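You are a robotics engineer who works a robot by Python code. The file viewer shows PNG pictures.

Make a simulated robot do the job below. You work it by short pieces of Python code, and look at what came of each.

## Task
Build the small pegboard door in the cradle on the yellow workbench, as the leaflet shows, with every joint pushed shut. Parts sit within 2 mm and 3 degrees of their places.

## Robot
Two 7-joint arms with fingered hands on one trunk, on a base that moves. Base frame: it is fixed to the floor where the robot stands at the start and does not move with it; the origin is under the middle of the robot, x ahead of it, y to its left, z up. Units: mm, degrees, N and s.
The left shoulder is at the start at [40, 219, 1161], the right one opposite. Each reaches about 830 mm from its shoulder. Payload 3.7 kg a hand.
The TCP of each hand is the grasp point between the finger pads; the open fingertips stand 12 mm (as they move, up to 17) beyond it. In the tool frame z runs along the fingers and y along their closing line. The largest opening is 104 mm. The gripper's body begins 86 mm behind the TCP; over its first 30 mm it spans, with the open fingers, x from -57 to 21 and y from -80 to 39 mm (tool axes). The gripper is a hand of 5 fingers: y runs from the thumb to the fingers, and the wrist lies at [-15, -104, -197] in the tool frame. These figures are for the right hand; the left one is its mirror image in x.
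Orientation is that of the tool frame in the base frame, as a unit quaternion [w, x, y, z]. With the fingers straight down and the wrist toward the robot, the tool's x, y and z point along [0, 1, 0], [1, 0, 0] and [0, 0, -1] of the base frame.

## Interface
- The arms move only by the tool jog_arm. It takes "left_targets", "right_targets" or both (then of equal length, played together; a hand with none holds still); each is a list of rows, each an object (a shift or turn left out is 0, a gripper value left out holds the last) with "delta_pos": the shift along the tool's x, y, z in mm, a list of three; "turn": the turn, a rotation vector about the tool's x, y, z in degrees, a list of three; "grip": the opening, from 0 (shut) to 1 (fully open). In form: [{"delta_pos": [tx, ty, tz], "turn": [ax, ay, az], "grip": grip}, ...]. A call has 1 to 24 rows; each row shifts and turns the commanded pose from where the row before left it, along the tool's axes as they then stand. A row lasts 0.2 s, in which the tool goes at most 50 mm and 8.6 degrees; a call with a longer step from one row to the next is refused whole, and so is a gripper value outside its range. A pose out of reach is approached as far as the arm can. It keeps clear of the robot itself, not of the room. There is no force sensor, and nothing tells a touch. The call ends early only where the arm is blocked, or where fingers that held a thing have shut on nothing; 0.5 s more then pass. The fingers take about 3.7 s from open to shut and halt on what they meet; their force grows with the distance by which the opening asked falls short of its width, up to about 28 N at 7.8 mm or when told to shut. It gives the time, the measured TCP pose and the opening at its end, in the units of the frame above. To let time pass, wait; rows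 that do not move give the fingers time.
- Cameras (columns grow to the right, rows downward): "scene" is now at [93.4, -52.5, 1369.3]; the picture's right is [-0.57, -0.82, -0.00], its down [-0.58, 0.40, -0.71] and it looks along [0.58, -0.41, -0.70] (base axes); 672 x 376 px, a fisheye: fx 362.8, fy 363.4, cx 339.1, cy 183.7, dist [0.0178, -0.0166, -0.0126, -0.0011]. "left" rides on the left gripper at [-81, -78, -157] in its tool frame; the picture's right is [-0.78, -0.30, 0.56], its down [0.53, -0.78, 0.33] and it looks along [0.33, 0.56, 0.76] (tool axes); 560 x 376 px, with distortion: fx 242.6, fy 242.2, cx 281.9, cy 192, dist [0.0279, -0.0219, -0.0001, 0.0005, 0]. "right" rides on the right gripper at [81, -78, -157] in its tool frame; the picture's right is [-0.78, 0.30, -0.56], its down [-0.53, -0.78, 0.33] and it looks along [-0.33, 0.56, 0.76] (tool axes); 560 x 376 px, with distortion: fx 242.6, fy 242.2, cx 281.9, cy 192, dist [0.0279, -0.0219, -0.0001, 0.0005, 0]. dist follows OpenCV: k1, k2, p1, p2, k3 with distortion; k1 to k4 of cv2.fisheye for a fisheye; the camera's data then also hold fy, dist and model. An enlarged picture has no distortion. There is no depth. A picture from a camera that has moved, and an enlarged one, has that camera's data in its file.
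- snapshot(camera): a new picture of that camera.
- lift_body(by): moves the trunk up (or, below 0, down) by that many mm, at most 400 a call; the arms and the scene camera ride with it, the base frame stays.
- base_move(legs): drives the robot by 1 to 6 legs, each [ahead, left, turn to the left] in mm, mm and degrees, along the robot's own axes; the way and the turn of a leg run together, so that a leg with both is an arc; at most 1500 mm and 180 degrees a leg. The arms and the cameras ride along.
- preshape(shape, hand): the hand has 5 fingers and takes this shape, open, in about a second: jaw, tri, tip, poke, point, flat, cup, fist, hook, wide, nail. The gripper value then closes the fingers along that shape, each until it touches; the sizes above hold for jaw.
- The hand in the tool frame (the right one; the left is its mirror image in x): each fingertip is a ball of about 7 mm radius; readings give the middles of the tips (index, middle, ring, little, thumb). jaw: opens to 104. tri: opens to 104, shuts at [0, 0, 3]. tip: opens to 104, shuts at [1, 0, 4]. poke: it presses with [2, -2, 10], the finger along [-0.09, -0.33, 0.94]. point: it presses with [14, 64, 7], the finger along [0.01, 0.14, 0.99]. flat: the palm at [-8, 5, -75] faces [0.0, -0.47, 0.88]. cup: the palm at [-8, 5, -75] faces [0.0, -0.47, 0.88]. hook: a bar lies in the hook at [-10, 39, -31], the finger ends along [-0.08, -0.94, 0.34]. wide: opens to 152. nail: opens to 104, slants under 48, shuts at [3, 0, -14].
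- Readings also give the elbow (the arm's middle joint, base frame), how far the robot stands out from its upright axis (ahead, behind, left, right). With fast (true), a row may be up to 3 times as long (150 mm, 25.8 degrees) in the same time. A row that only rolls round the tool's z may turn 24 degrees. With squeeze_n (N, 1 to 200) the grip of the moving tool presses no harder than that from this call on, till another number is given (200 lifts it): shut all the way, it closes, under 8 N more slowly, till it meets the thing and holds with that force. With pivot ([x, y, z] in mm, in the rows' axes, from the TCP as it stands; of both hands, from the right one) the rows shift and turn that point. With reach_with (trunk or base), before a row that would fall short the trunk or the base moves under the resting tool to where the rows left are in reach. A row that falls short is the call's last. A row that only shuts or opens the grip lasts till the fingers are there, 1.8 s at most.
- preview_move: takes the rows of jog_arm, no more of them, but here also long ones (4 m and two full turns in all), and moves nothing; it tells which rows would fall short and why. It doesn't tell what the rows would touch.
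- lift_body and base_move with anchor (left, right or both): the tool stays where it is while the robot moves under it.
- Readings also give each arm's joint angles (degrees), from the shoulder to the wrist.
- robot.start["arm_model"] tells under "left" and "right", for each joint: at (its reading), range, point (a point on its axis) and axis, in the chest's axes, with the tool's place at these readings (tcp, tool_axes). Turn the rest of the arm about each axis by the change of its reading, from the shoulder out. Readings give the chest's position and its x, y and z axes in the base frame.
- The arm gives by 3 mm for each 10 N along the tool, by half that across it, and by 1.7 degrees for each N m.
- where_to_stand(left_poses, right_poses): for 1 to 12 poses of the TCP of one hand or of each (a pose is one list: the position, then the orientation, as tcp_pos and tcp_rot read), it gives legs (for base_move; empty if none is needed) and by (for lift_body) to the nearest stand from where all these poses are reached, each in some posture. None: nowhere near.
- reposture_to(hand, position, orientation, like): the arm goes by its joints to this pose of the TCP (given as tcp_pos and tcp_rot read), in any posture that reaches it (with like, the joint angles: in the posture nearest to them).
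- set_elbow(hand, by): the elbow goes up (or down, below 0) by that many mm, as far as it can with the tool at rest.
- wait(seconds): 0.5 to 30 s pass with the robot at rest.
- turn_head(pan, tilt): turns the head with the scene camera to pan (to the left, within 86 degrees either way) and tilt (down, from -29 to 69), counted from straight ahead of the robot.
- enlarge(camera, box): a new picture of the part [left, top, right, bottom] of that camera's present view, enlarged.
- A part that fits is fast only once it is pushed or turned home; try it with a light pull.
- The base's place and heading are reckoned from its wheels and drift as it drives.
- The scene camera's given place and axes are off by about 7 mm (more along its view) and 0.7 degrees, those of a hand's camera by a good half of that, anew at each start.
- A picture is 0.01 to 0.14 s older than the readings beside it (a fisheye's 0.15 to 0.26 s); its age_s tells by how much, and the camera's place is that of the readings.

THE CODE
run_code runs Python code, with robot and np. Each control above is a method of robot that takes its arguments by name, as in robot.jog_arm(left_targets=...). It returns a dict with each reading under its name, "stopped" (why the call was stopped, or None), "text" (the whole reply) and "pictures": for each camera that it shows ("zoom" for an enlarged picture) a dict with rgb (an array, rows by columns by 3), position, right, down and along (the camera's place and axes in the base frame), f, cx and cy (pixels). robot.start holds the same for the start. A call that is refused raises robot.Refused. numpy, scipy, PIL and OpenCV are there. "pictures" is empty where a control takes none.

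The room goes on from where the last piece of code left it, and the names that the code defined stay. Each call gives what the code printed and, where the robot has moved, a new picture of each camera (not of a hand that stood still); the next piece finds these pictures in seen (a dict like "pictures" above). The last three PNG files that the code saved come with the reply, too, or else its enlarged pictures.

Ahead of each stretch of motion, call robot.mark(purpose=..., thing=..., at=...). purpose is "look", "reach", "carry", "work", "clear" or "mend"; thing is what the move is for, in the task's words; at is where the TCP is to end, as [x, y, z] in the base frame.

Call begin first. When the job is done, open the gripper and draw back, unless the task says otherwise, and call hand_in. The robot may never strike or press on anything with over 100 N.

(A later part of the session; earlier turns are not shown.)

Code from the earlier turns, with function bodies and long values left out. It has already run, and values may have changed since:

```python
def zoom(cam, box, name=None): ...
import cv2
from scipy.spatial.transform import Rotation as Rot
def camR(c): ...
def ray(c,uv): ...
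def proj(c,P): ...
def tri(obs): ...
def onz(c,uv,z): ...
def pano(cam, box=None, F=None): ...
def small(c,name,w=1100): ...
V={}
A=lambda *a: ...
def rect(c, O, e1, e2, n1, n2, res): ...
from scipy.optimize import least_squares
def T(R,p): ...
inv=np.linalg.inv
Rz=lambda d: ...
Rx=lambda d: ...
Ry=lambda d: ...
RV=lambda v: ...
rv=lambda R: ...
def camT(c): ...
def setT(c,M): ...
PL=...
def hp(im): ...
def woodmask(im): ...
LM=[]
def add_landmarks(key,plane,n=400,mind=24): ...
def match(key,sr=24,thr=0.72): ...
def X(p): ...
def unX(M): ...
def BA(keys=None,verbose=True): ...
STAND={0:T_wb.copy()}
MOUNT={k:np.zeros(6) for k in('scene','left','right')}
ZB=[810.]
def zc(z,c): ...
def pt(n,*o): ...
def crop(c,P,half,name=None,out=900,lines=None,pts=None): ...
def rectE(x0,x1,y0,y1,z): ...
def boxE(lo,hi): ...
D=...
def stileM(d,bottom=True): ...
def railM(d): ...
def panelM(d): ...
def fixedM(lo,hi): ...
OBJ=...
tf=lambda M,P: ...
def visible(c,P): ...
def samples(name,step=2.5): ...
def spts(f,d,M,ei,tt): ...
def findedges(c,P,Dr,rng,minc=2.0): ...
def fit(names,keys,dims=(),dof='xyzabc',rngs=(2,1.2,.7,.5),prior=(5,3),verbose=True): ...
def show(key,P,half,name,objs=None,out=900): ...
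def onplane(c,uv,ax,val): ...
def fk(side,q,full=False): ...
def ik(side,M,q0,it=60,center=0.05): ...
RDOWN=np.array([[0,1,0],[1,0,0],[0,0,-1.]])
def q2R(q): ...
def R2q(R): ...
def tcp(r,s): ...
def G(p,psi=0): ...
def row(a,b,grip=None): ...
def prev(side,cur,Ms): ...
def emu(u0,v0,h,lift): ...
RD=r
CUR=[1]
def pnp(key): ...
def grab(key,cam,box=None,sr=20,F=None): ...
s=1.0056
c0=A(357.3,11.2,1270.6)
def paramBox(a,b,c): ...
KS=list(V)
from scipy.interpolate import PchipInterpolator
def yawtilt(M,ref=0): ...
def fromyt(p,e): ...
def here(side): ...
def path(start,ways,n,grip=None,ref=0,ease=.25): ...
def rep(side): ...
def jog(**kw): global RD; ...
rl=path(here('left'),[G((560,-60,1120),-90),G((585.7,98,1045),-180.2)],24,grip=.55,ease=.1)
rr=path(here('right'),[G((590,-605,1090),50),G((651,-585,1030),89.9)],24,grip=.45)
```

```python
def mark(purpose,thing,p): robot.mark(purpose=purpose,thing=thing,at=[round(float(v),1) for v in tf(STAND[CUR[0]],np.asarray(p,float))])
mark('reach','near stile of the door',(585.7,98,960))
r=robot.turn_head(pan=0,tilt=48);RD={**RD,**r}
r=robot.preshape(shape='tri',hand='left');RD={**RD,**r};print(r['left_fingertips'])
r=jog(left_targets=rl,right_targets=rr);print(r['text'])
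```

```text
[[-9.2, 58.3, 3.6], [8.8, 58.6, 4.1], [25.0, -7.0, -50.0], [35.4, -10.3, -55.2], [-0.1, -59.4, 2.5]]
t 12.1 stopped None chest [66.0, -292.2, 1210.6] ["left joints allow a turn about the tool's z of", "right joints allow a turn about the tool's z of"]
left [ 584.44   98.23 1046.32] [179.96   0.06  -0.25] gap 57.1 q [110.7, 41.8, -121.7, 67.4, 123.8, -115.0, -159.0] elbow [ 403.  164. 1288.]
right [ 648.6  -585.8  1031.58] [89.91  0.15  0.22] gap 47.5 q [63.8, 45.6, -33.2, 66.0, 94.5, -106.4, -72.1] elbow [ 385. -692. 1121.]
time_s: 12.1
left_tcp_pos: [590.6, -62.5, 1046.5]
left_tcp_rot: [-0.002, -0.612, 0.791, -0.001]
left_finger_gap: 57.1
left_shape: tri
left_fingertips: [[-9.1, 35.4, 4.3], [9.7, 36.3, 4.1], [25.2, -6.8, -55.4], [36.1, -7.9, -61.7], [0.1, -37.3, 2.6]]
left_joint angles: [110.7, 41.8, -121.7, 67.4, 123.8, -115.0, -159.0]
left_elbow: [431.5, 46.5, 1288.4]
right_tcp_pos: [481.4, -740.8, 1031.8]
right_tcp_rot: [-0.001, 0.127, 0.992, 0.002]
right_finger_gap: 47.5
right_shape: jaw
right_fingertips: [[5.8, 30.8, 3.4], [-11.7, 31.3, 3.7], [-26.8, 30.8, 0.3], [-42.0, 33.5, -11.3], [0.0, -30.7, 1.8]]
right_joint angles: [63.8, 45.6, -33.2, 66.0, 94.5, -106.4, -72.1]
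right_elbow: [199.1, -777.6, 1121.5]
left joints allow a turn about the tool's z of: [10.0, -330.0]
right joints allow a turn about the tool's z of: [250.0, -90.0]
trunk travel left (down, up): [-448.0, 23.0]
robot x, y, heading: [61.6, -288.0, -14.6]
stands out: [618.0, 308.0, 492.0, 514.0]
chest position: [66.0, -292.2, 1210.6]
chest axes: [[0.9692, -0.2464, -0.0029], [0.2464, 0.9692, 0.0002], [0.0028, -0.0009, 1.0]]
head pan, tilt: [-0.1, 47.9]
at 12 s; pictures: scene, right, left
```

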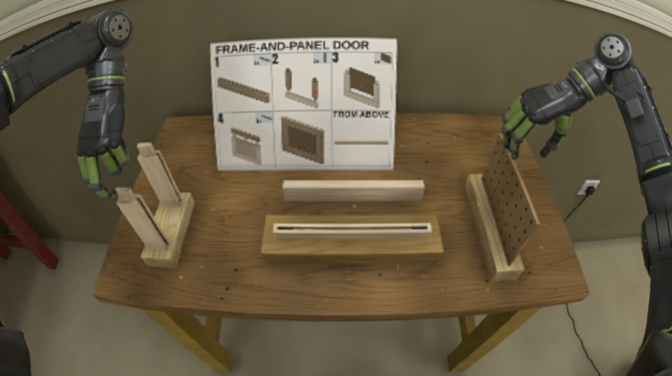

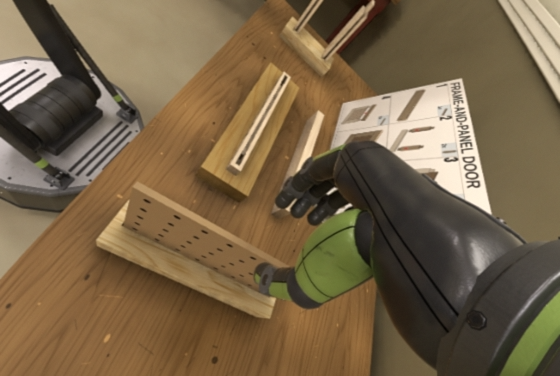

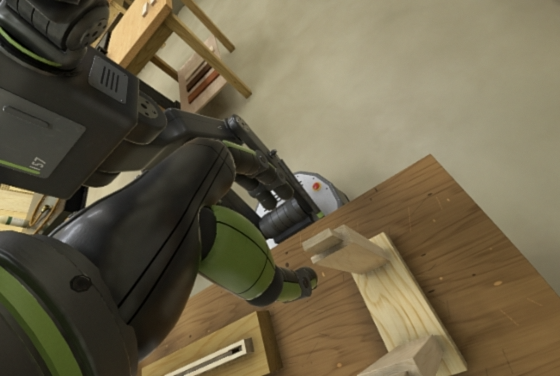

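```python
grab('s2','scene',[60,30,600,320]);grab('r2','right',[0,0,500,376]);grab('l2','left',[140,140,560,376])
old={id(l):l['P'].copy() for l in LM if l.get('good')}
BA()
def resim(old):
    ls=[l for l in LM if id(l) in old and l.get('good')];a=np.array([old[id(l)] for l in ls]);b=np.array([l['P'] for l in ls])
    c=a.mean(0);x=least_squares(lambda x:(tf(X(x[:6]),(a-c)*(1+x[6]/1000))+c-b).ravel(),np.zeros(7),loss='cauchy',f_scale=.2).x;print('sim',x)
    for n in OBJ: M=OBJ[n][1];OBJ[n][1]=T(RV(x[3:6])@M[:3,:3],tf(X(x[:6]),(M[:3,3]-c)*(1+x[6]/1000))+c)
    for k in D: D[k]*=1+x[6]/1000
    PL['bench']['O'][2]=ZB[0]
resim(old)
TC={}
for s in('left','right'):
    Ms=[inv(tcp(c['rd'],s))@c['nom'] for c in V.values() if c['cam']==s]
    for M in Ms: print(s,unX(M))
    TC[s]=T(Rot.from_matrix([M[:3,:3] for M in Ms]).mean().as_matrix(),np.mean([M[:3,3] for M in Ms],0))
def tool(key): c=V[key];return camT(c)@inv(X(MOUNT[c['cam']]))@inv(TC[c['cam']])
for k in('l2','r2'): print(k,tool(k)[:3,3],yawtilt(tool(k)))
tips=tf(tool('l2'),RD['left_fingertips'])
crop(V['s2'],A(585,95,1050),90,'a.png',pts=tips);crop(V['l2'],A(585,95,1040),70,'b.png',pts=tips);crop(V['s2'],A(649,-585,1050),90,'c.png',pts=tf(tool('r2'),RD['right_fingertips']));
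```

```text
s2 {'bench': 254, 'leaf': 98} (352, 0.097) shift vs reading [ 4.48  0.83  0.36 -0.03  0.03  0.01]
r2 {'bench': 152, 'leaf': 69} (221, 0.102) shift vs reading [ 1.94 -1.18 -0.68 -0.03 -0.04 -0.06]
l2 {'bench': 2, 'leaf': 0} (2, None) shift vs reading [-0.  0. -0. -0.  0. -0.]
s0 292 med 0.067 out 8 [  98.42  -26.97 1372.63] prior [ 0.31  0.23  0.19 -0.04 -0.01  0.02]
r0 220 med 0.059 out 4 [ 340.43 -223.18 1245.86] prior [-0.13  0.32  0.02 -0.01  0.02 -0.03]
l0 133 med 0.05 out 6 [ 356.53   13.51 1270.92] prior [-0.61 -0.33  0.07 -0.   -0.08  0.05]
s1 336 med 0.06 out 10 [ 222.59 -312.18 1424.16] prior [-0.68 -0.58 -0.8   0.02  0.02 -0.  ]
r1 136 med 0.047 out 14 [ 406.08 -565.   1295.6 ] prior [ 0.03 -0.05  0.35 -0.01 -0.05  0.06]
l1 224 med 0.056 out 6 [ 482.11 -340.75 1319.52] prior [ 0.38  0.59 -0.07 -0.03  0.05 -0.06]
s2 349 med 0.071 out 8 [ 236.96 -263.99 1417.21] prior [ 0.44  0.38  0.52 -0.02  0.02  0.01]
r2 221 med 0.064 out 7 [ 571.57 -671.88 1188.89] prior [ 0.21 -0.04 -0.31 -0.02 -0.01 -0.04]
l2 2 med 10.488 out 2 [ 664.03  171.83 1204.5 ] prior [ 0. -0. -0. -0. -0. -0.]
zb [np.float64(799.8720949209007)] {'scene': array([ 1.93,  0.86, -6.02, -0.24,  0.24,  0.22]), 'left': array([-2.04,  2.35,  0.04, -0.09, -0.07, -0.04]), 'right': array([ 1.01,  2.06,  1.86, -0.11, -0.1 , -0.02])} {0: array([  0.,   0.,   0.,  -0.,   0., -15.]), 1: array([  0.23,  -5.14,  -0.02,   0.01,  -0.  , -14.51])}
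sim [ 5.42 -1.68 -6.28  0.    0.    0.01 15.39]
left [ -81.51  -77.83 -156.18  -38.7   -38.53 -143.75]
left [ -79.73  -77.68 -156.55  -38.72  -38.49 -143.5 ]
left [ -81.43  -76.71 -158.13  -38.5   -38.51 -143.54]
right [  82.25  -77.65 -158.75  -38.65   38.63  143.56]
right [  79.31  -78.84 -158.85  -38.61   38.44  143.59]
right [  81.5   -79.63 -158.29  -38.48   38.55  143.67]
l2 [ 585.2    93.43 1047.51] [179.87   0.02  -0.2 ]
r2 [ 649.59 -592.57 1031.72] [89.92  0.22  0.16]
at 12 s; pictures: a.png, b.png, c.png
```

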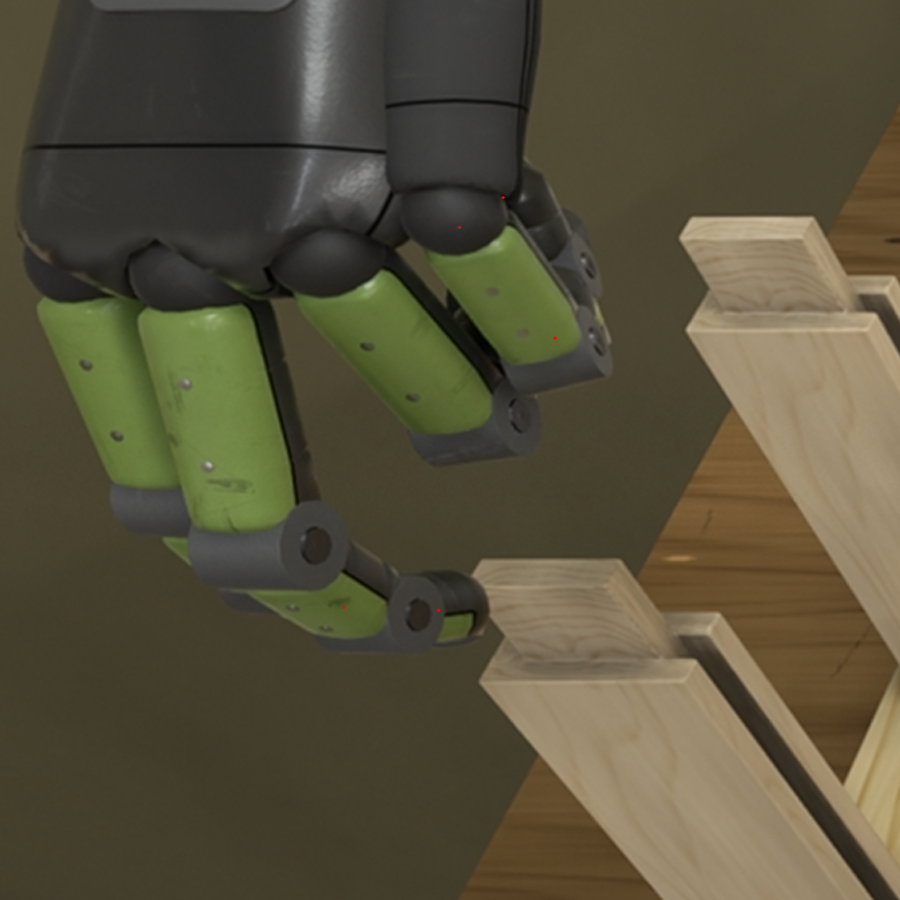

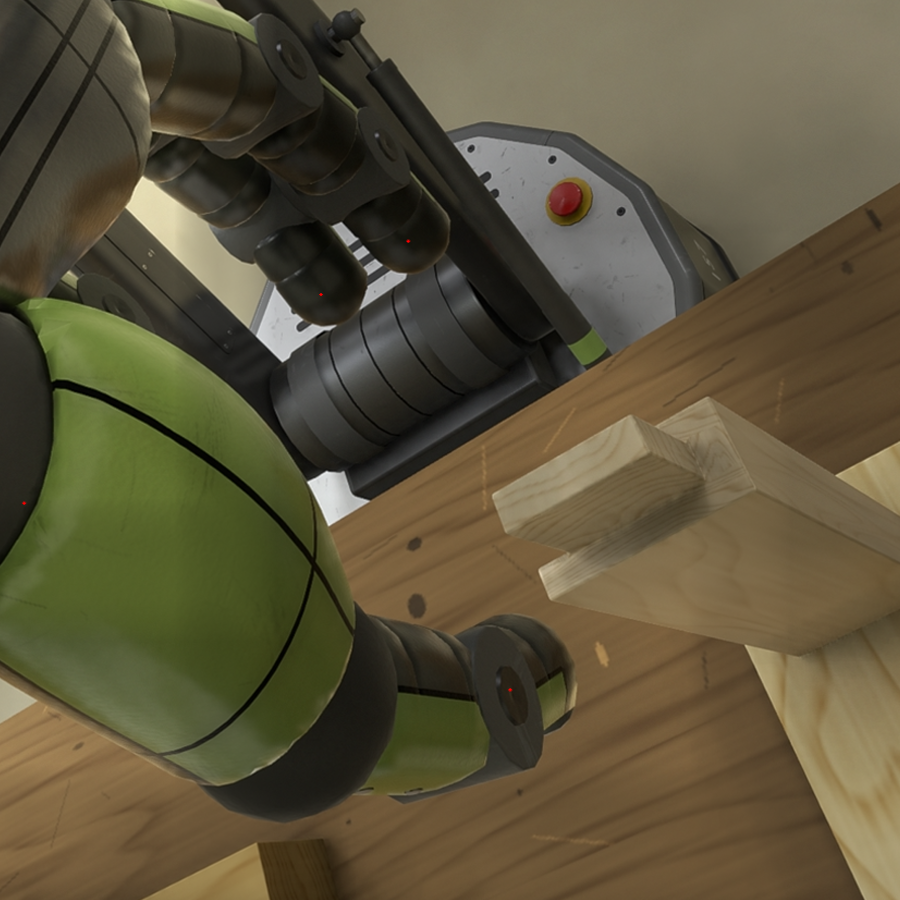

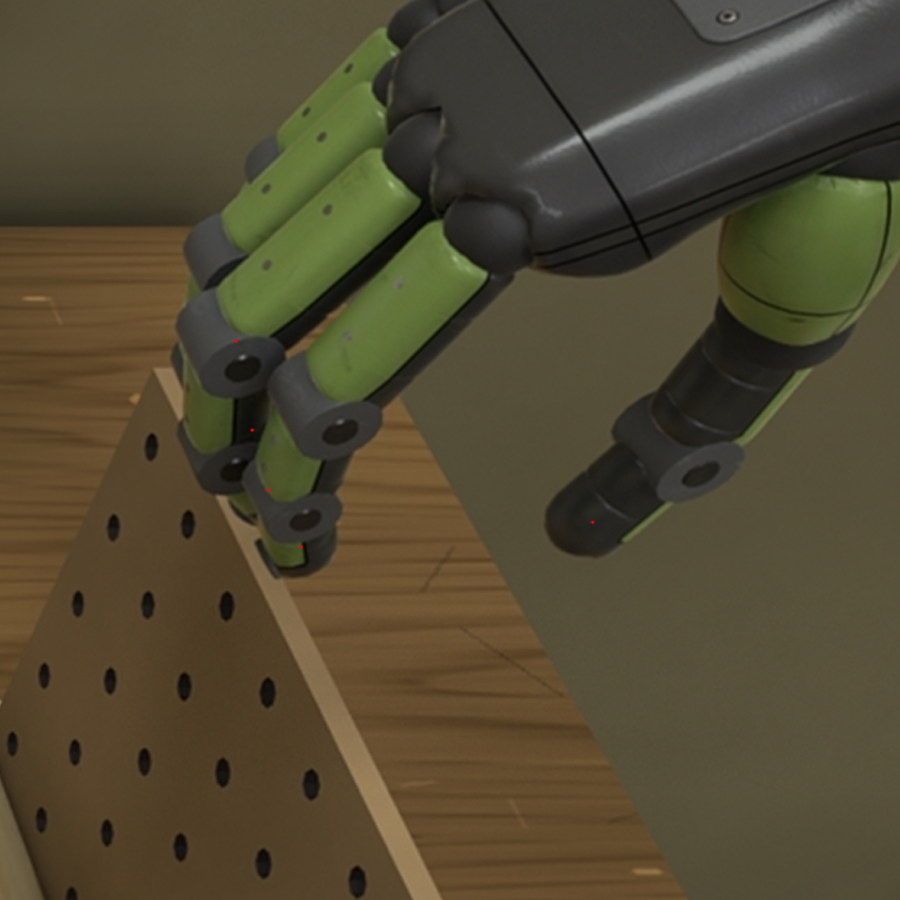

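```python
setT(V['l2'],inv(STAND[1])@V['l2']['nom']@X(MOUNT['left']))
print(match('l2',50),pnp('l2'),match('l2',8),pnp('l2'))
def fixleaf():
    P=np.array([l['P'] for l in LM if l['plane']=='leaf' and l.get('good')]);m=P.mean(0);nrm=np.linalg.svd(P-m)[2][2]
    up=A(nrm[2],0,-nrm[0]);up*=np.sign(up[2]);up/=np.linalg.norm(up);bl=m+up*(ZB[0]+6-m[2])/up[2];bl[1]=26
    PL['leaf'].update(O=bl+up*315+A(0,10,0),e2=-up)
old={id(l):l['P'].copy() for l in LM if l.get('good')};BA(verbose=False);resim(old)
# rebuild all landmarks with the corrected geometry
fixleaf();PL['bench'].update(O=A(1060,270,ZB[0]),n1=2180,n2=1180);LM.clear()
for k in('r2','l2','s2','l1','r1','l0'): print(k,add_landmarks(k,'bench'))
add_landmarks('s2','leaf',160)
for k in V: print(k,match(k,6))
BA(verbose=False);old={id(l):l['P'].copy() for l in LM if l.get('good')};BA();resim(old)
KS=list(V)
fit(['st1','st2'],KS,dims=('T','W','L','tt','ty0','ty1','tl','gw'),rngs=(2,1,.7,.5))
fit(['rail','top'],KS,dims=('RL','RH','RT','mw','m1','rgw'),dof='xyzac',rngs=(2,1,.7,.5))
for n,d in(('blk','b'),('cradle','c'),('hold','h')): fit(n,KS,dims=(d+'x',d+'y',d+'z'),dof='xyzc',verbose=False)
fit('panel',KS,dims=('PW','PT'),rngs=(2,1,.7,.5))
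TC['left'][:3,3]=(-81,-78,-157);TC['right'][:3,3]=(81,-78,-157)
for k in('l2','r2'): print(k,tool(k)[:3,3],yawtilt(tool(k)))
rep('left');rep('right')
crop(V['l2'],A(585,95,1040),70,'b.png',pts=tf(tool('l2'),RD['left_fingertips']));
```

```text
{'bench': 42, 'leaf': 0} (42, 0.119) {'bench': 43, 'leaf': 0} (43, 0.103)
sim [ 0.09  0.72 -0.14 -0.    0.    0.09  0.58]
r2 282
l2 111
s2 146
l1 24
r1 78
l0 224
s0 {'bench': 392, 'leaf': 93}
r0 {'bench': 281, 'leaf': 78}
l0 {'bench': 152, 'leaf': 18}
s1 {'bench': 408, 'leaf': 68}
r1 {'bench': 127, 'leaf': 5}
l1 {'bench': 242, 'leaf': 67}
s2 {'bench': 328, 'leaf': 0}
r2 {'bench': 165, 'leaf': 65}
l2 {'bench': 50, 'leaf': 0}
s0 485 med 0.067 out 32 [  97.93  -27.14 1372.73] prior [ 0.4   0.22  0.3  -0.03 -0.01  0.01]
r0 359 med 0.061 out 12 [ 340.28 -223.09 1245.93] prior [-0.26  0.33 -0.06 -0.01  0.03 -0.04]
l0 376 med 0.057 out 11 [ 356.09   13.75 1271.06] prior [-0.74 -0.46 -0.05  0.02 -0.07  0.04]
s1 476 med 0.071 out 23 [ 222.55 -312.32 1424.38] prior [-0.55 -0.65 -0.8   0.02  0.02 -0.  ]
r1 156 med 0.049 out 12 [ 406.5  -565.14 1295.75] prior [ 0.07  0.04  0.28 -0.01 -0.06  0.05]
l1 318 med 0.064 out 15 [ 482.25 -340.55 1319.69] prior [ 0.3   0.43 -0.25 -0.01  0.05 -0.06]
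s2 518 med 0.068 out 15 [ 236.86 -264.11 1417.42] prior [ 0.23  0.48  0.41 -0.02  0.02  0.01]
r2 385 med 0.066 out 6 [ 572.21 -671.78 1188.98] prior [ 0.31 -0.15 -0.15 -0.   -0.02 -0.03]
l2 129 med 0.049 out 2 [ 665.11  171.27 1203.9 ] prior [ 0.2   0.35  0.3  -0.08 -0.   -0.02]
zb [np.float64(799.7182105280762)] {'scene': array([ 2.17,  1.09, -6.49, -0.25,  0.19,  0.16]), 'left': array([-2.14,  2.9 , -0.03, -0.17, -0.08, -0.09]), 'right': array([ 1.05,  2.05,  1.79, -0.07, -0.13, -0.07])} {0: array([  0.,   0.,  -0.,  -0.,   0., -15.]), 1: array([ -0.14,  -4.77,   0.01,   0.01,  -0.01, -14.52])}
sim [ 0.  0. -0.  0. -0. -0.  0.]
st1 [587.44  99.03 983.64] euler xyz [-0.01 -0.05 -0.05] sd [0.03 0.04 0.06 0.02 0.02 0.05]
st2 [697.59  99.13 983.46] euler xyz [-0.03 -0.01  0.01] sd [0.04 0.04 0.06 0.02 0.02 0.05]
[('st1', 's0', 309, 232), ('st1', 'r0', 160, 133), ('st1', 'l0', 313, 248), ('st1', 's1', 296, 257), ('st1', 'l1', 309, 253), ('st1', 's2', 297, 234), ('st1', 'r2', 141, 102), ('st1', 'l2', 232, 181), ('st2', 's0', 271, 230), ('st2', 'r0', 128, 120), ('st2', 'l0', 286, 253), ('st2', 's1', 308, 282), ('st2', 'l1', 40, 13), ('st2', 's2', 309, 244), ('st2', 'r2', 311, 278), ('st2', 'l2', 159, 138)] {'T': np.float64(20.0), 'W': np.float64(44.56), 'L': np.float64(149.38), 'tt': np.float64(8.03), 'ty0': np.float64(-14.73), 'ty1': np.float64(14.7), 'tl': np.float64(25.18), 'gw': np.float64(6.68)}
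rail [ 622.76 -291.43  856.65] euler xyz [0.04 0.   0.04] sd [0.02 0.03 0.03 0.02 0.01]
top [ 744.36 -297.46  800.06] euler xyz [-179.99    0.      0.02] sd [0.04 0.02 0.06 0.02 0.02]
[('rail', 's0', 243, 238), ('rail', 'r0', 201, 197), ('rail', 'l0', 73, 71), ('rail', 's1', 236, 235), ('rail', 'r1', 153, 149), ('rail', 'l1', 236, 229), ('rail', 's2', 236, 235), ('rail', 'r2', 242, 225), ('rail', 'l2', 135, 125), ('top', 's0', 186, 184), ('top', 'r0', 150, 144), ('top', 'l0', 93, 90), ('top', 's1', 166, 166), ('top', 'r1', 169, 166), ('top', 'l1', 166, 164), ('top', 's2', 166, 160), ('top', 'r2', 156, 149)] {'RL': np.float64(300.24), 'RH': np.float64(44.45), 'RT': np.float64(20.01), 'mw': np.float64(8.42), 'm1': np.float64(142.98), 'rgw': np.float64(6.68)}
panel [ 653.13 -591.84  974.34] euler xyz [ 0.03 -0.   90.03] sd [0.03 0.06 0.04 0.03 0.03 0.02]
[('panel', 's0', 135, 128), ('panel', 'r0', 68, 62), ('panel', 's1', 178, 177), ('panel', 'r1', 181, 174), ('panel', 'l1', 66, 65), ('panel', 's2', 170, 162), ('panel', 'r2', 104, 95)] {'PW': np.float64(224.12), 'PT': np.float64(6.04)}
l2 [ 585.49   92.96 1046.9 ] [179.94  -0.04  -0.22]
r2 [ 650.16 -593.14 1033.34] [89.94  0.23  0.16]
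left [ 586.43   92.48 1046.43] [179.98   0.05  -0.27] gap 57.1 q [110.7, 41.8, -121.7, 67.4, 123.8, -115.0, -159.0] elbow [ 405.  158. 1288.]
right [ 650.79 -591.54 1031.89] [89.93  0.15  0.2 ] gap 47.5 q [63.8, 45.6, -33.2, 66.0, 94.5, -106.4, -72.1] elbow [ 387. -698. 1122.]
at 12 s; pictures: b.png
```

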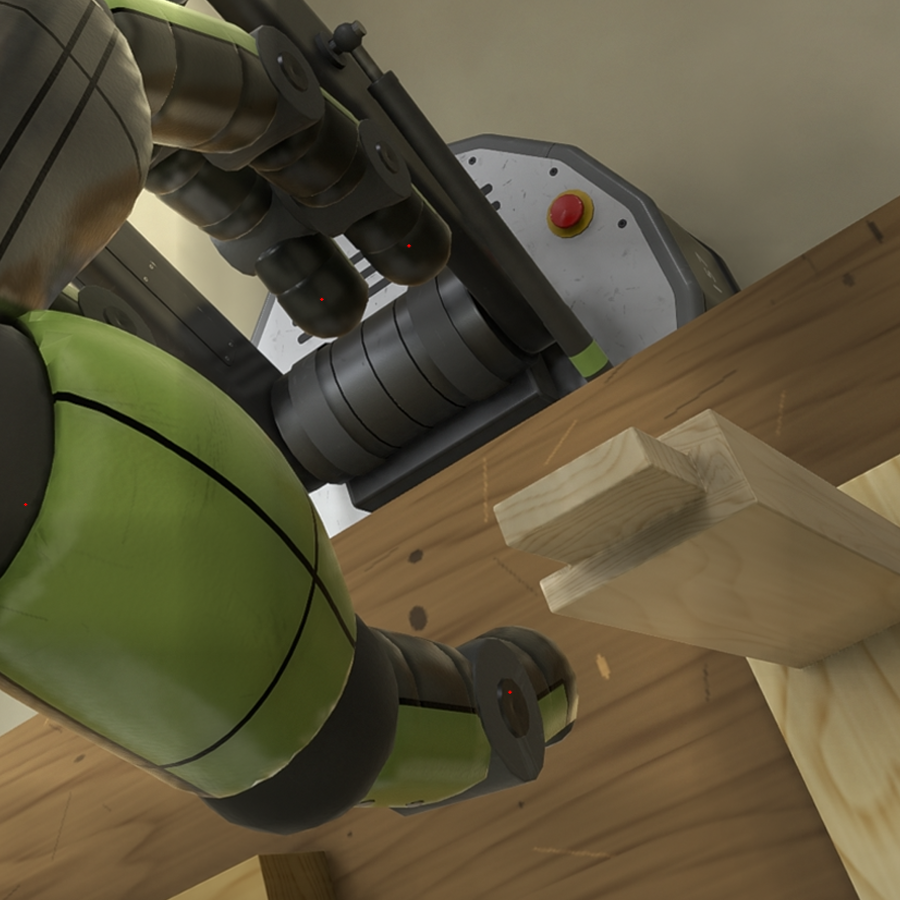

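```python
k=crop(V['s2'],A(585,95,1050),90,'a.png',pts=tf(tool('l2'),RD['left_fingertips']))
kt=dict(k);setT(kt,inv(tool('l2'))@camT(k))
for x in(22,25,28): print(onplane(kt,(477,425),0,x))
print(onplane(kt,(560,355),0,38))
```

```text
[ 22.    15.15 -25.42]
[ 25.    18.12 -28.48]
[ 28.    21.08 -31.55]
[ 38.     5.49 -34.42]
at 12 s; pictures: a.png
```

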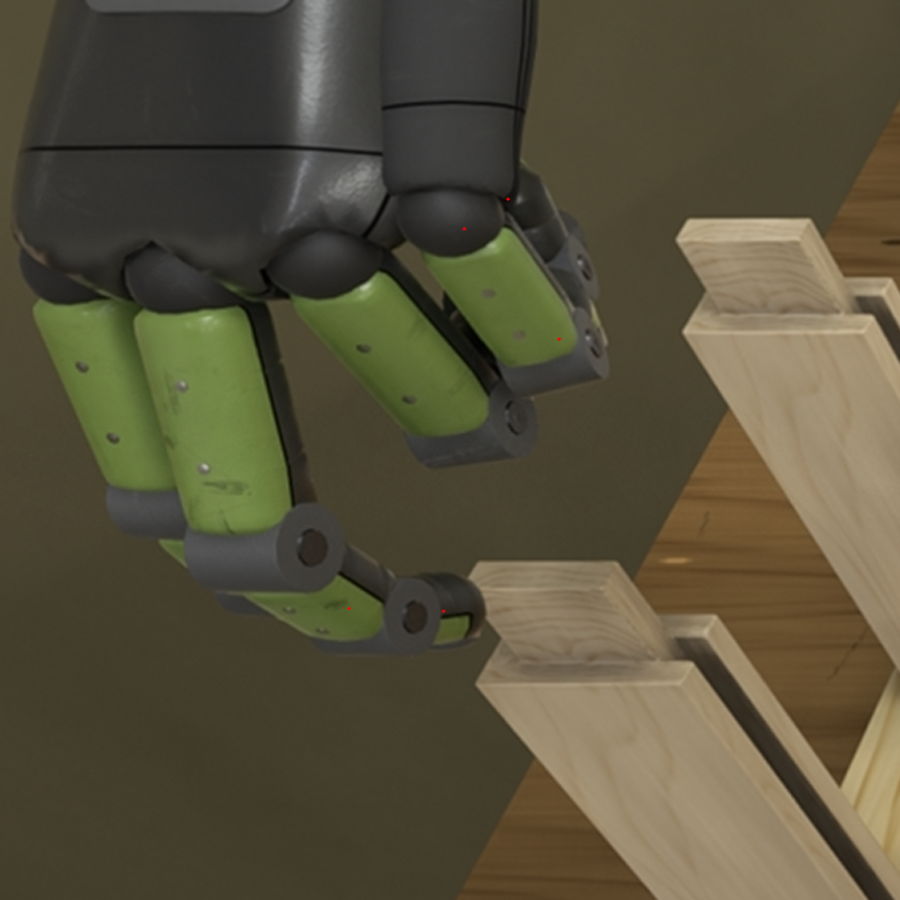

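```python
mark('reach','near stile of the door',(587.4,98,968.6))
rows=path(tool('l2'),[G((587.2,98,1015),-180.0),G((587.2,98,968.6),-180.0)],7,ref=-180)
rows+=[dict(grip=0.0),dict(grip=0.0)]
r=jog(left_targets=rows);print(r['left_fingertips'])
grab('l3','left',[200,140,560,376]);grab('s3','scene',[60,110,300,320])
M0=OBJ['st1'][1].copy();fit('st1',['l3','s3'])
print(tool('l3')[:3,3],yawtilt(tool('l3')))
show('l3',(587,99,920),100,'a.png',['st1']);show('s3',(587,99,930),120,'b.png',['st1']);
```

```text
max step 13.4 0.12
t 16.5 stopped None chest [66.2, -292.3, 1210.8] ["left joints allow a turn about the tool's z of"]
left [588.54 100.65 968.93] [179.98   0.3    0.36] gap 11.4 q [102.0, 41.2, -122.6, 65.5, 120.4, -107.3, -161.7] elbow [ 419.  155. 1253.]
[[-4.1, 12.6, 3.7], [5.8, 12.0, 4.6], [25.0, -7.0, -61.9], [36.5, -8.8, -68.2], [-0.4, -16.8, 2.9]]
l3 {'bench': 109, 'leaf': 0} (109, 0.074) shift vs reading [-0.56 -0.08  0.35  0.01 -0.04 -0.06]
s3 {'bench': 271, 'leaf': 25} (296, 0.071) shift vs reading [ 0.26  0.62  0.11 -0.01  0.02  0.02]
st1 [588.37  97.01 983.99] euler xyz [ 0.87 -0.05  1.22] sd [0.14 0.13 0.15 0.07 0.06 0.1 ]
[('st1', 'l3', 170, 134), ('st1', 's3', 243, 152)] {}
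[588.23  99.87 968.79] [179.94   0.12   0.32]
at 17 s; pictures: scene, left, a.png, b.png
```

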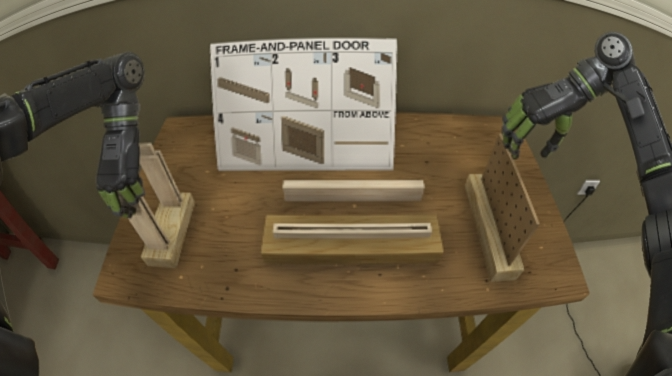

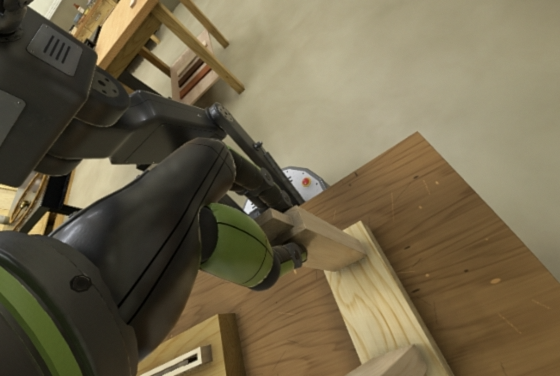

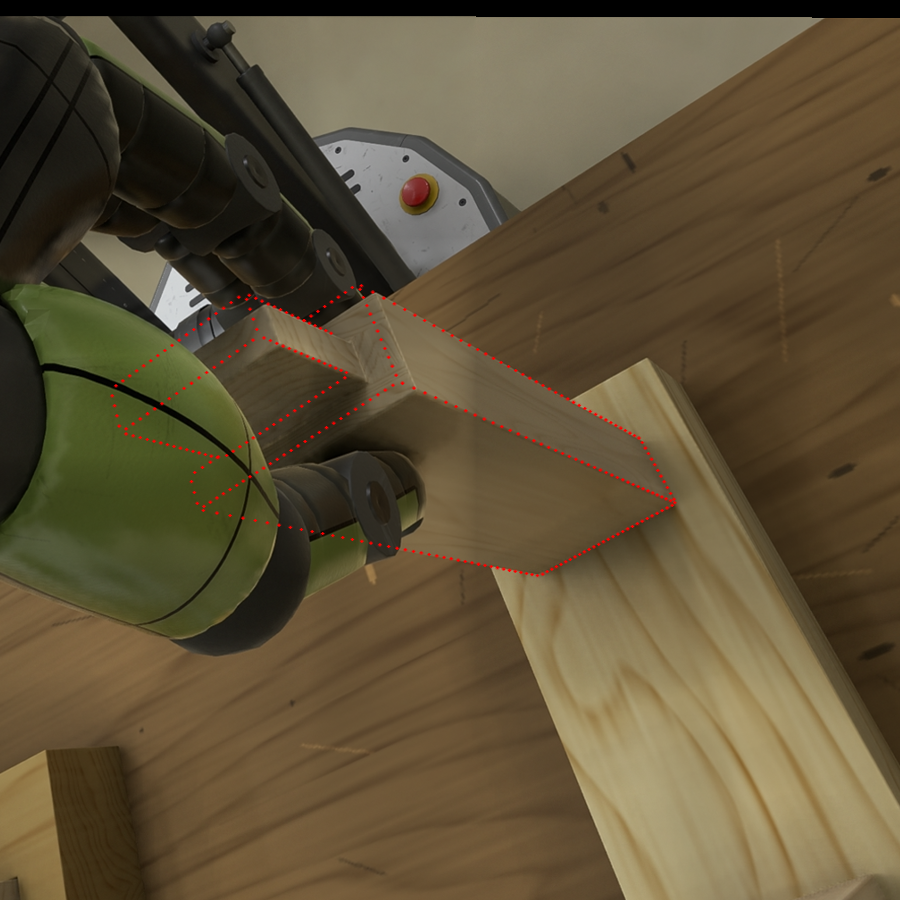

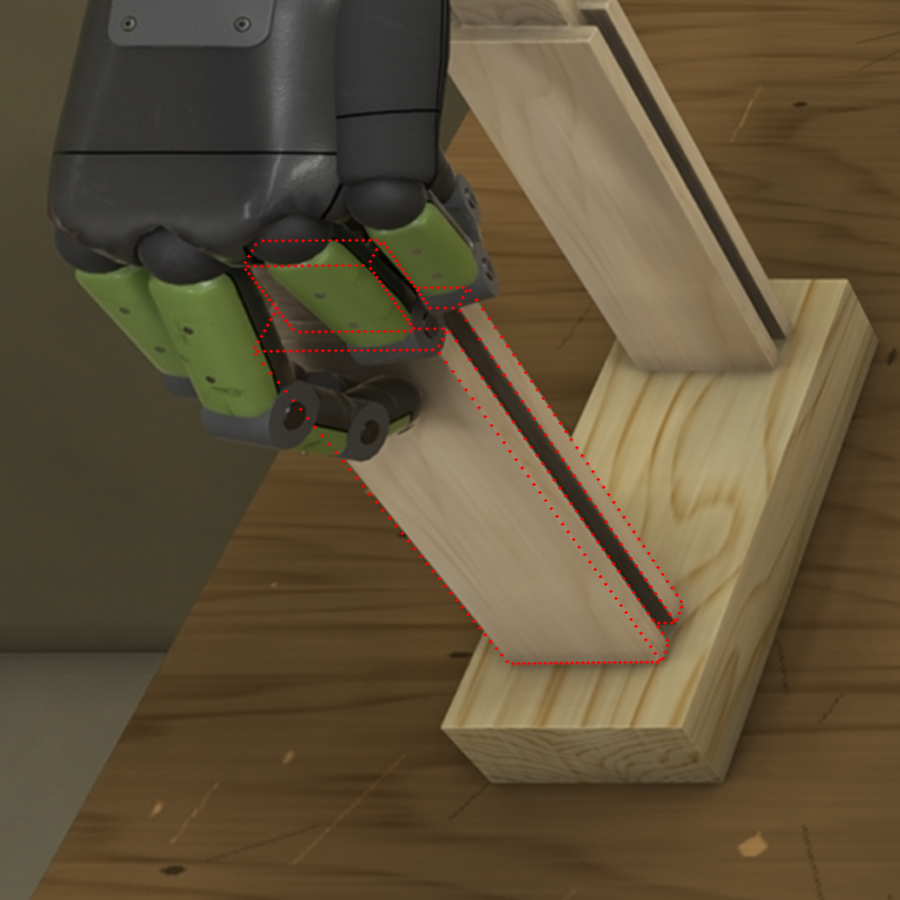

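```python
def handmask(key):
    c=V[key];im=cv2.GaussianBlur(c['rgb'],(0,0),1.5).astype(float);R,Gr,B=im[...,0],im[...,1],im[...,2];mx=im.max(2)
    m=((Gr>R*1.03)|((mx-im.min(2)<0.22*mx+2)&(mx<95))|(mx<38)).astype(np.uint8)
    k=int(c['f']/45) if c['cam']!='scene' else 21
    m=cv2.morphologyEx(m,cv2.MORPH_CLOSE,np.ones((5,5),np.uint8))
    m=cv2.morphologyEx(m,cv2.MORPH_OPEN,cv2.getStructuringElement(cv2.MORPH_ELLIPSE,(k+8,k+8)))
    c['mask']=cv2.dilate(m,np.ones((3,3),np.uint8))
def score(n,keys,rng=.45):
    ei,tt=samples(n);P,Dr=spts(OBJ[n][0],D,OBJ[n][1],ei,tt);s=0
    for k in keys:
        c=V[k];v=visible(c,P);q,nn,pm,ok,g=findedges(c,P[v],Dr[v],rng);e=((proj(c,P[v])-q)*nn).sum(1)/pm
        s+=(np.minimum(1,g/6)*np.exp(-.5*(e/.2)**2))[ok].sum()
    return s
def mfit(n,keys,N=12,sp=(2,2,1.5,1,1,1.5),ctr=(0,0,-75),dims=()):
    for k in keys:
        if 'mask' not in V[k]: handmask(k)
    M0=OBJ[n][1].copy();rs=np.random.RandomState(0);out=[];C=T(np.eye(3),ctr)
    for i in range(N):
        OBJ[n][1]=M0@C@X(rs.randn(6)*sp*(i>0))@inv(C);fit(n,keys,rngs=(3,2,1.2,.7,.5),verbose=False,prior=(10,6));out.append((score(n,keys),OBJ[n][1].copy()))
    out.sort(key=lambda a:-a[0]);print('scores',[round(a[0]) for a in out]);OBJ[n][1]=out[0][1];fit(n,keys,dims=dims,rngs=(.7,.5,.4),prior=(10,6))
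OBJ['st1'][1]=M0.copy();mfit('st1',['l3','s3'])
print('in tool',unX(inv(tool('l3'))@OBJ['st1'][1]))
show('l3',(587,99,950),60,'a.png',['st1']);show('s3',(587,99,930),120,'b.png',['st1']);
```

```text
scores [290, 289, 282, 244, 240, 226, 161, 127, 116, 71, 61, 59]
st1 [591.14  99.18 984.08] euler xyz [-0.13  1.1   0.07] sd [0.11 0.1  0.15 0.05 0.05 0.1 ]
[('st1', 'l3', 173, 162), ('st1', 's3', 215, 175)] {}
in tool [   0.6    -2.88  -15.31  126.42 -126.71    0.59]
at 17 s; pictures: a.png, b.png
```

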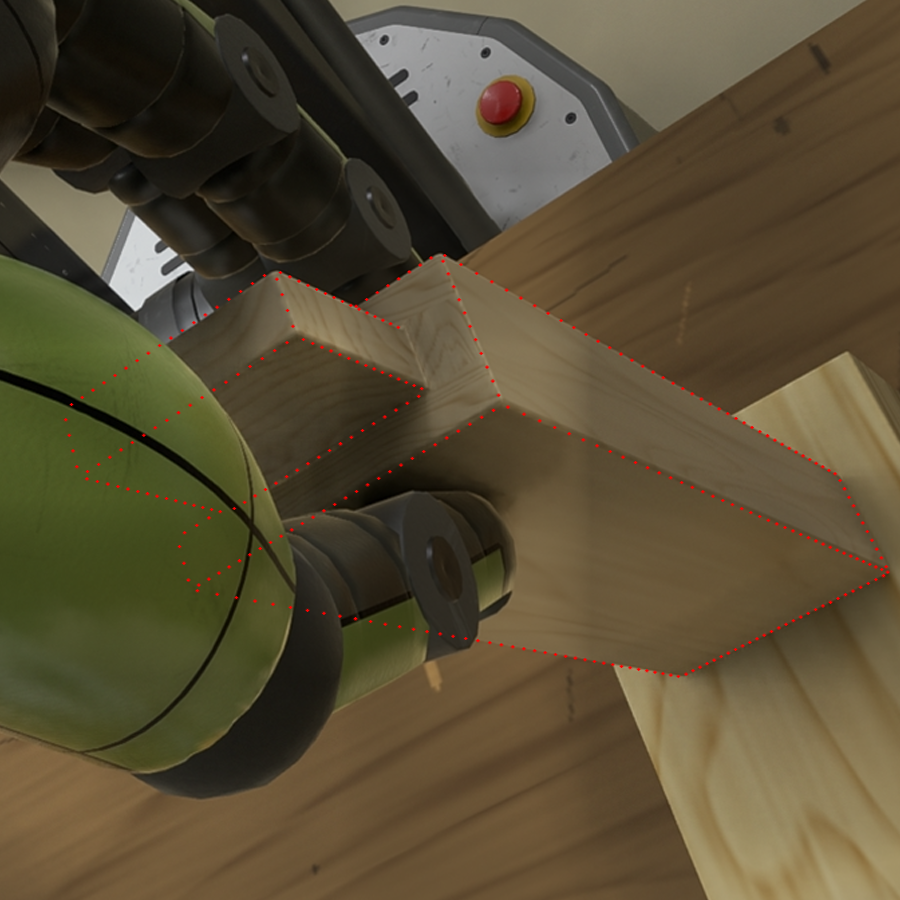

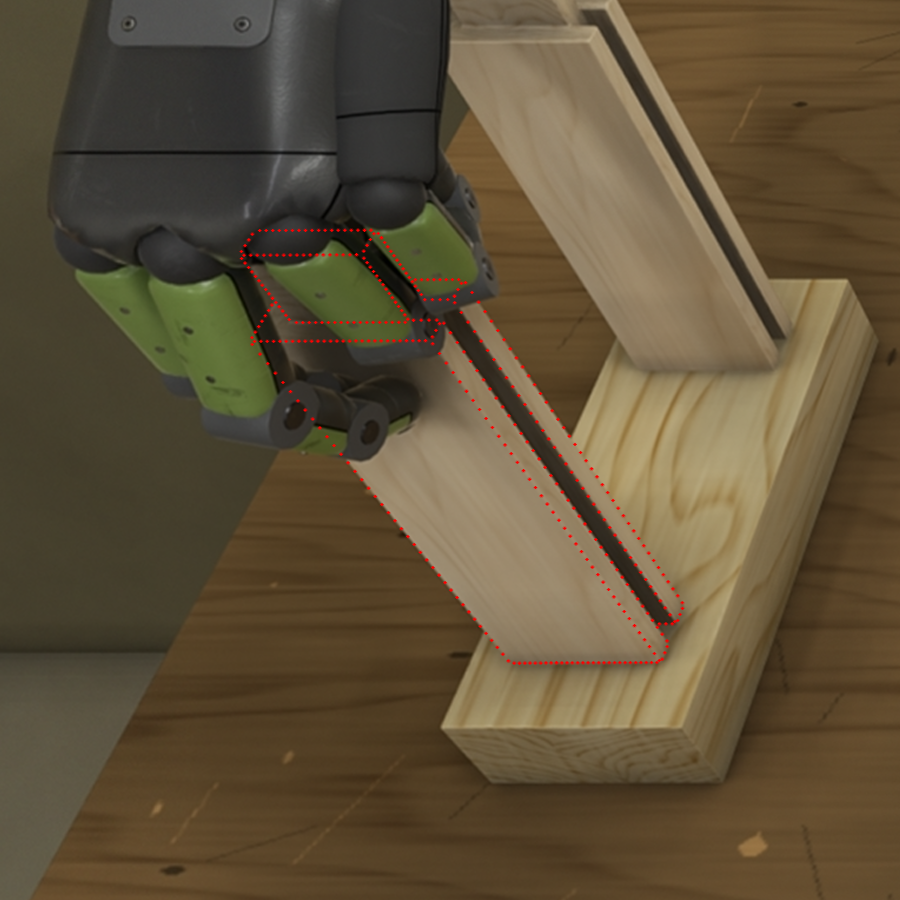

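```python
GR={'st1':inv(tool('l3'))@OBJ['st1'][1]}
M0=tool('l3');M1=M0.copy();M1[:3,3]+=(-1.5,0,48)
r1_=path(M0,[M1],5,ref=-180)
r2_=path(M1,[G((575,40,1050),-150),G((585,-160,1060),-85),G((622,-390,1050),-10),G((625.4,-419.9,1029),0)],24,ref=-180,ease=.08)
print(prev('left',M0,[M1,G((575,40,1050),-150),G((585,-160,1060),-85),G((622,-390,1050),-10),G((625.4,-419.9,1029),0),G((625.4,-419.9,980),0)])['text'])
```

```text
max step 11.7 0.0
max step 26.4 7.94
every row is in reach
left fingertips at the last pose, as now bent (base frame): [[508.0, -576.0, 977.0], [511.0, -565.0, 977.0], [497.0, -542.0, 1043.0], [499.0, -531.0, 1049.0], [482.0, -564.0, 978.0]]
at 17 s; pictures: scene
```

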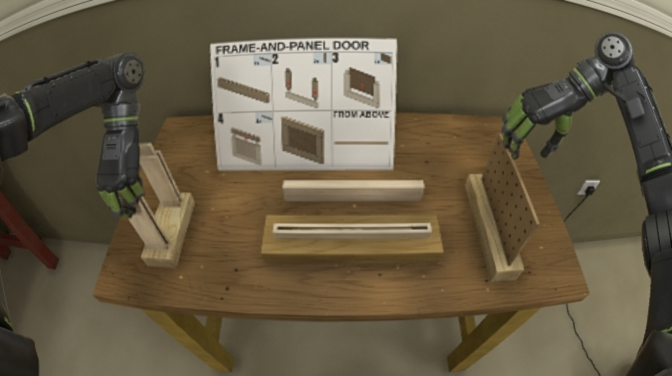

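```python
mark('carry','first stile to the right mortise of the bottom rail',(625.4,-419.9,991))
r=jog(left_targets=r1_)
OBJ['st1'][1]=here('left')@GR['st1']
grab('l4','left',[200,140,560,376]);grab('s4','scene',[60,110,300,320])
OBJ['st1'][1]=tool('l4')@GR['st1'];mfit('st1',['l4','s4'],N=6,dims=('L','tl'))
GR['st1']=inv(tool('l4'))@OBJ['st1'][1];print('in tool',unX(GR['st1']))
show('s4',(587,99,900),120,'a.png',['st1','blk']);show('s4',(587,99,870),40,'b.png',[]);
```

```text
t 17.9 stopped None chest [66.1, -292.3, 1210.3] ["left joints allow a turn about the tool's z of"]
left [ 586.67  100.7  1016.63] [179.98   0.3    0.36] gap 11.4 q [107.5, 42.1, -122.3, 66.9, 122.0, -112.2, -160.4] elbow [ 408.  160. 1276.]
l4 {'bench': 132, 'leaf': 0} (132, 0.072) shift vs reading [-0.44 -0.56  1.17  0.01 -0.11  0.13]
s4 {'bench': 272, 'leaf': 24} (296, 0.066) shift vs reading [ 0.11  0.18 -0.16 -0.02  0.03  0.01]
scores [234, 234, 233, 231, 230, 172]
st1 [ 588.43   99.26 1029.3 ] euler xyz [-0.45  0.69  2.65] sd [0.12 0.11 0.22 0.07 0.07 0.13]
[('st1', 'l4', 159, 119), ('st1', 's4', 211, 157)] {'L': np.float64(149.77), 'tl': np.float64(25.29)}
in tool [   1.43   -1.97  -12.81  123.67 -129.58   -0.17]
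at 18 s; pictures: scene, left, a.png, b.png
```

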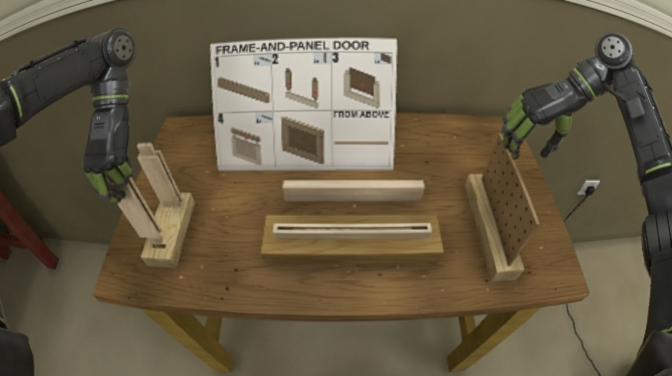

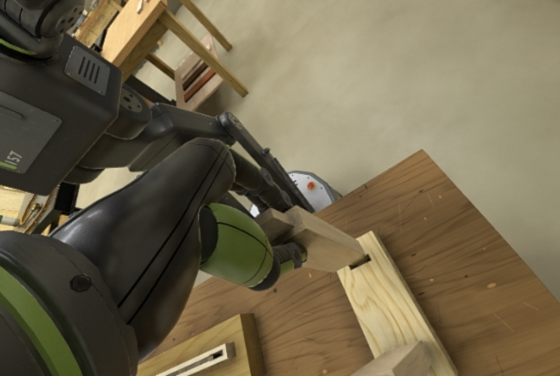

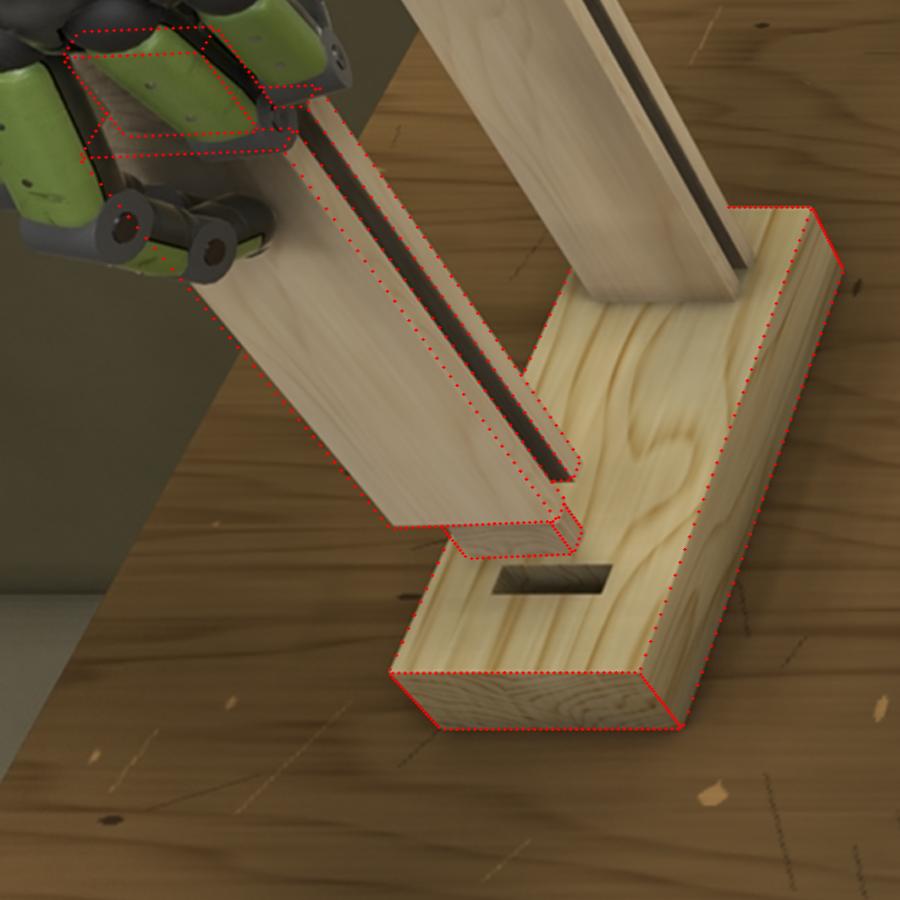

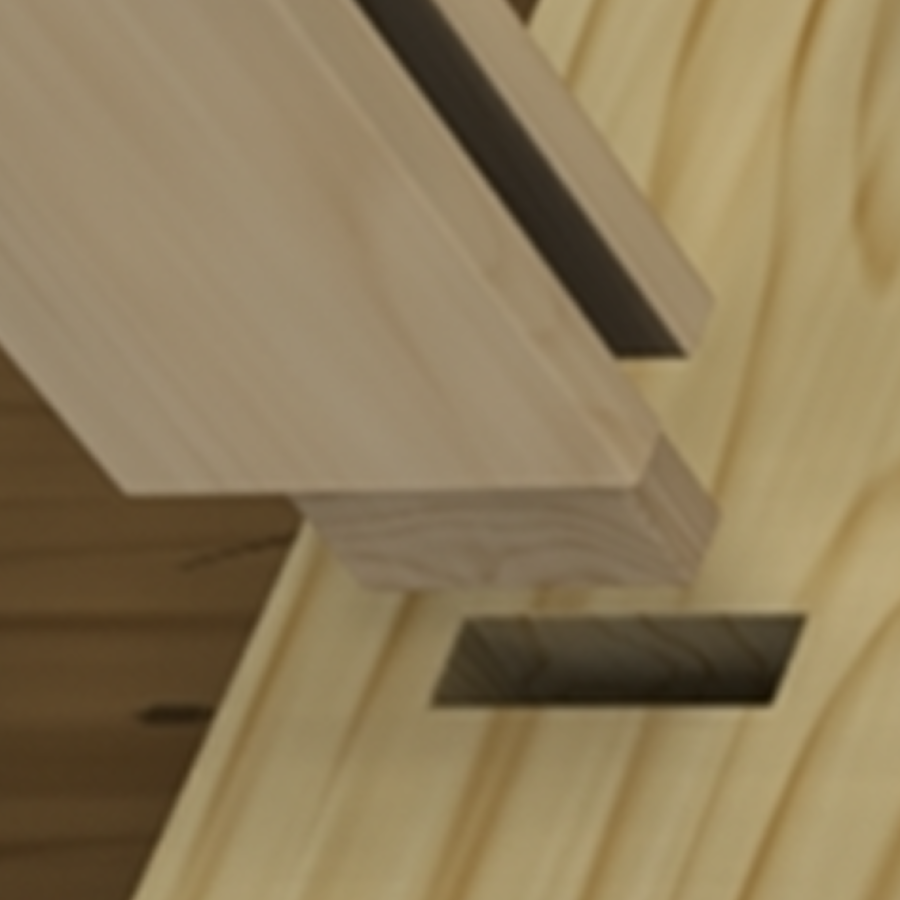

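```python
r=jog(left_targets=r2_)
grab('l5','left',[180,60,560,376]);grab('s5','scene',[230,60,560,310]);grab('r5','right',[60,0,460,300])
OBJ['st1'][1]=tool('l5')@GR['st1'];mfit('st1',['l5','s5','r5'],N=10,dims=('L','tl'))
GR['st1']=inv(tool('l5'))@OBJ['st1'][1];print('in tool',unX(GR['st1']))
show('s5',(623,-419,940),120,'a.png',['st1','rail']);show('r5',(623,-419,940),110,'b.png',['st1','rail']);show('l5',(623,-419,980),70,'c.png',['st1','rail']);
```

```text
t 23.9 stopped None chest [66.6, -295.0, 1209.6] ["left joints allow a turn about the tool's z of"]
left [ 623.87 -419.8  1030.05] [-0.43 -0.23  0.1 ] gap 10.0 q [117.2, -14.6, -117.3, 79.2, 83.9, -63.7, 97.2] elbow [ 449. -140. 1340.]
l5 {'bench': 124, 'leaf': 13} (137, 0.063) shift vs reading [ 0.51  0.44  1.24  0.05 -0.08 -0.03]
s5 {'bench': 207, 'leaf': 50} (257, 0.134) shift vs reading [ 0.32  0.63  0.29 -0.01  0.02  0.03]
r5 {'bench': 256, 'leaf': 52} (308, 0.106) shift vs reading [-0.78  0.14  0.2   0.09  0.04  0.07]
scores [284, 279, 259, 258, 257, 254, 167, 161, 154, 138]
st1 [ 623.7  -419.44 1044.16] euler xyz [ -1.35  -0.12 177.19] sd [0.07 0.06 0.17 0.04 0.06 0.19]
[('st1', 'l5', 87, 52), ('st1', 's5', 238, 200), ('st1', 'r5', 151, 91)] {'L': np.float64(150.62), 'tl': np.float64(25.01)}
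in tool [   0.31   -0.47  -14.67  129.52 -124.14   -1.9 ]
at 24 s; pictures: scene, left, a.png, b.png, c.png
```

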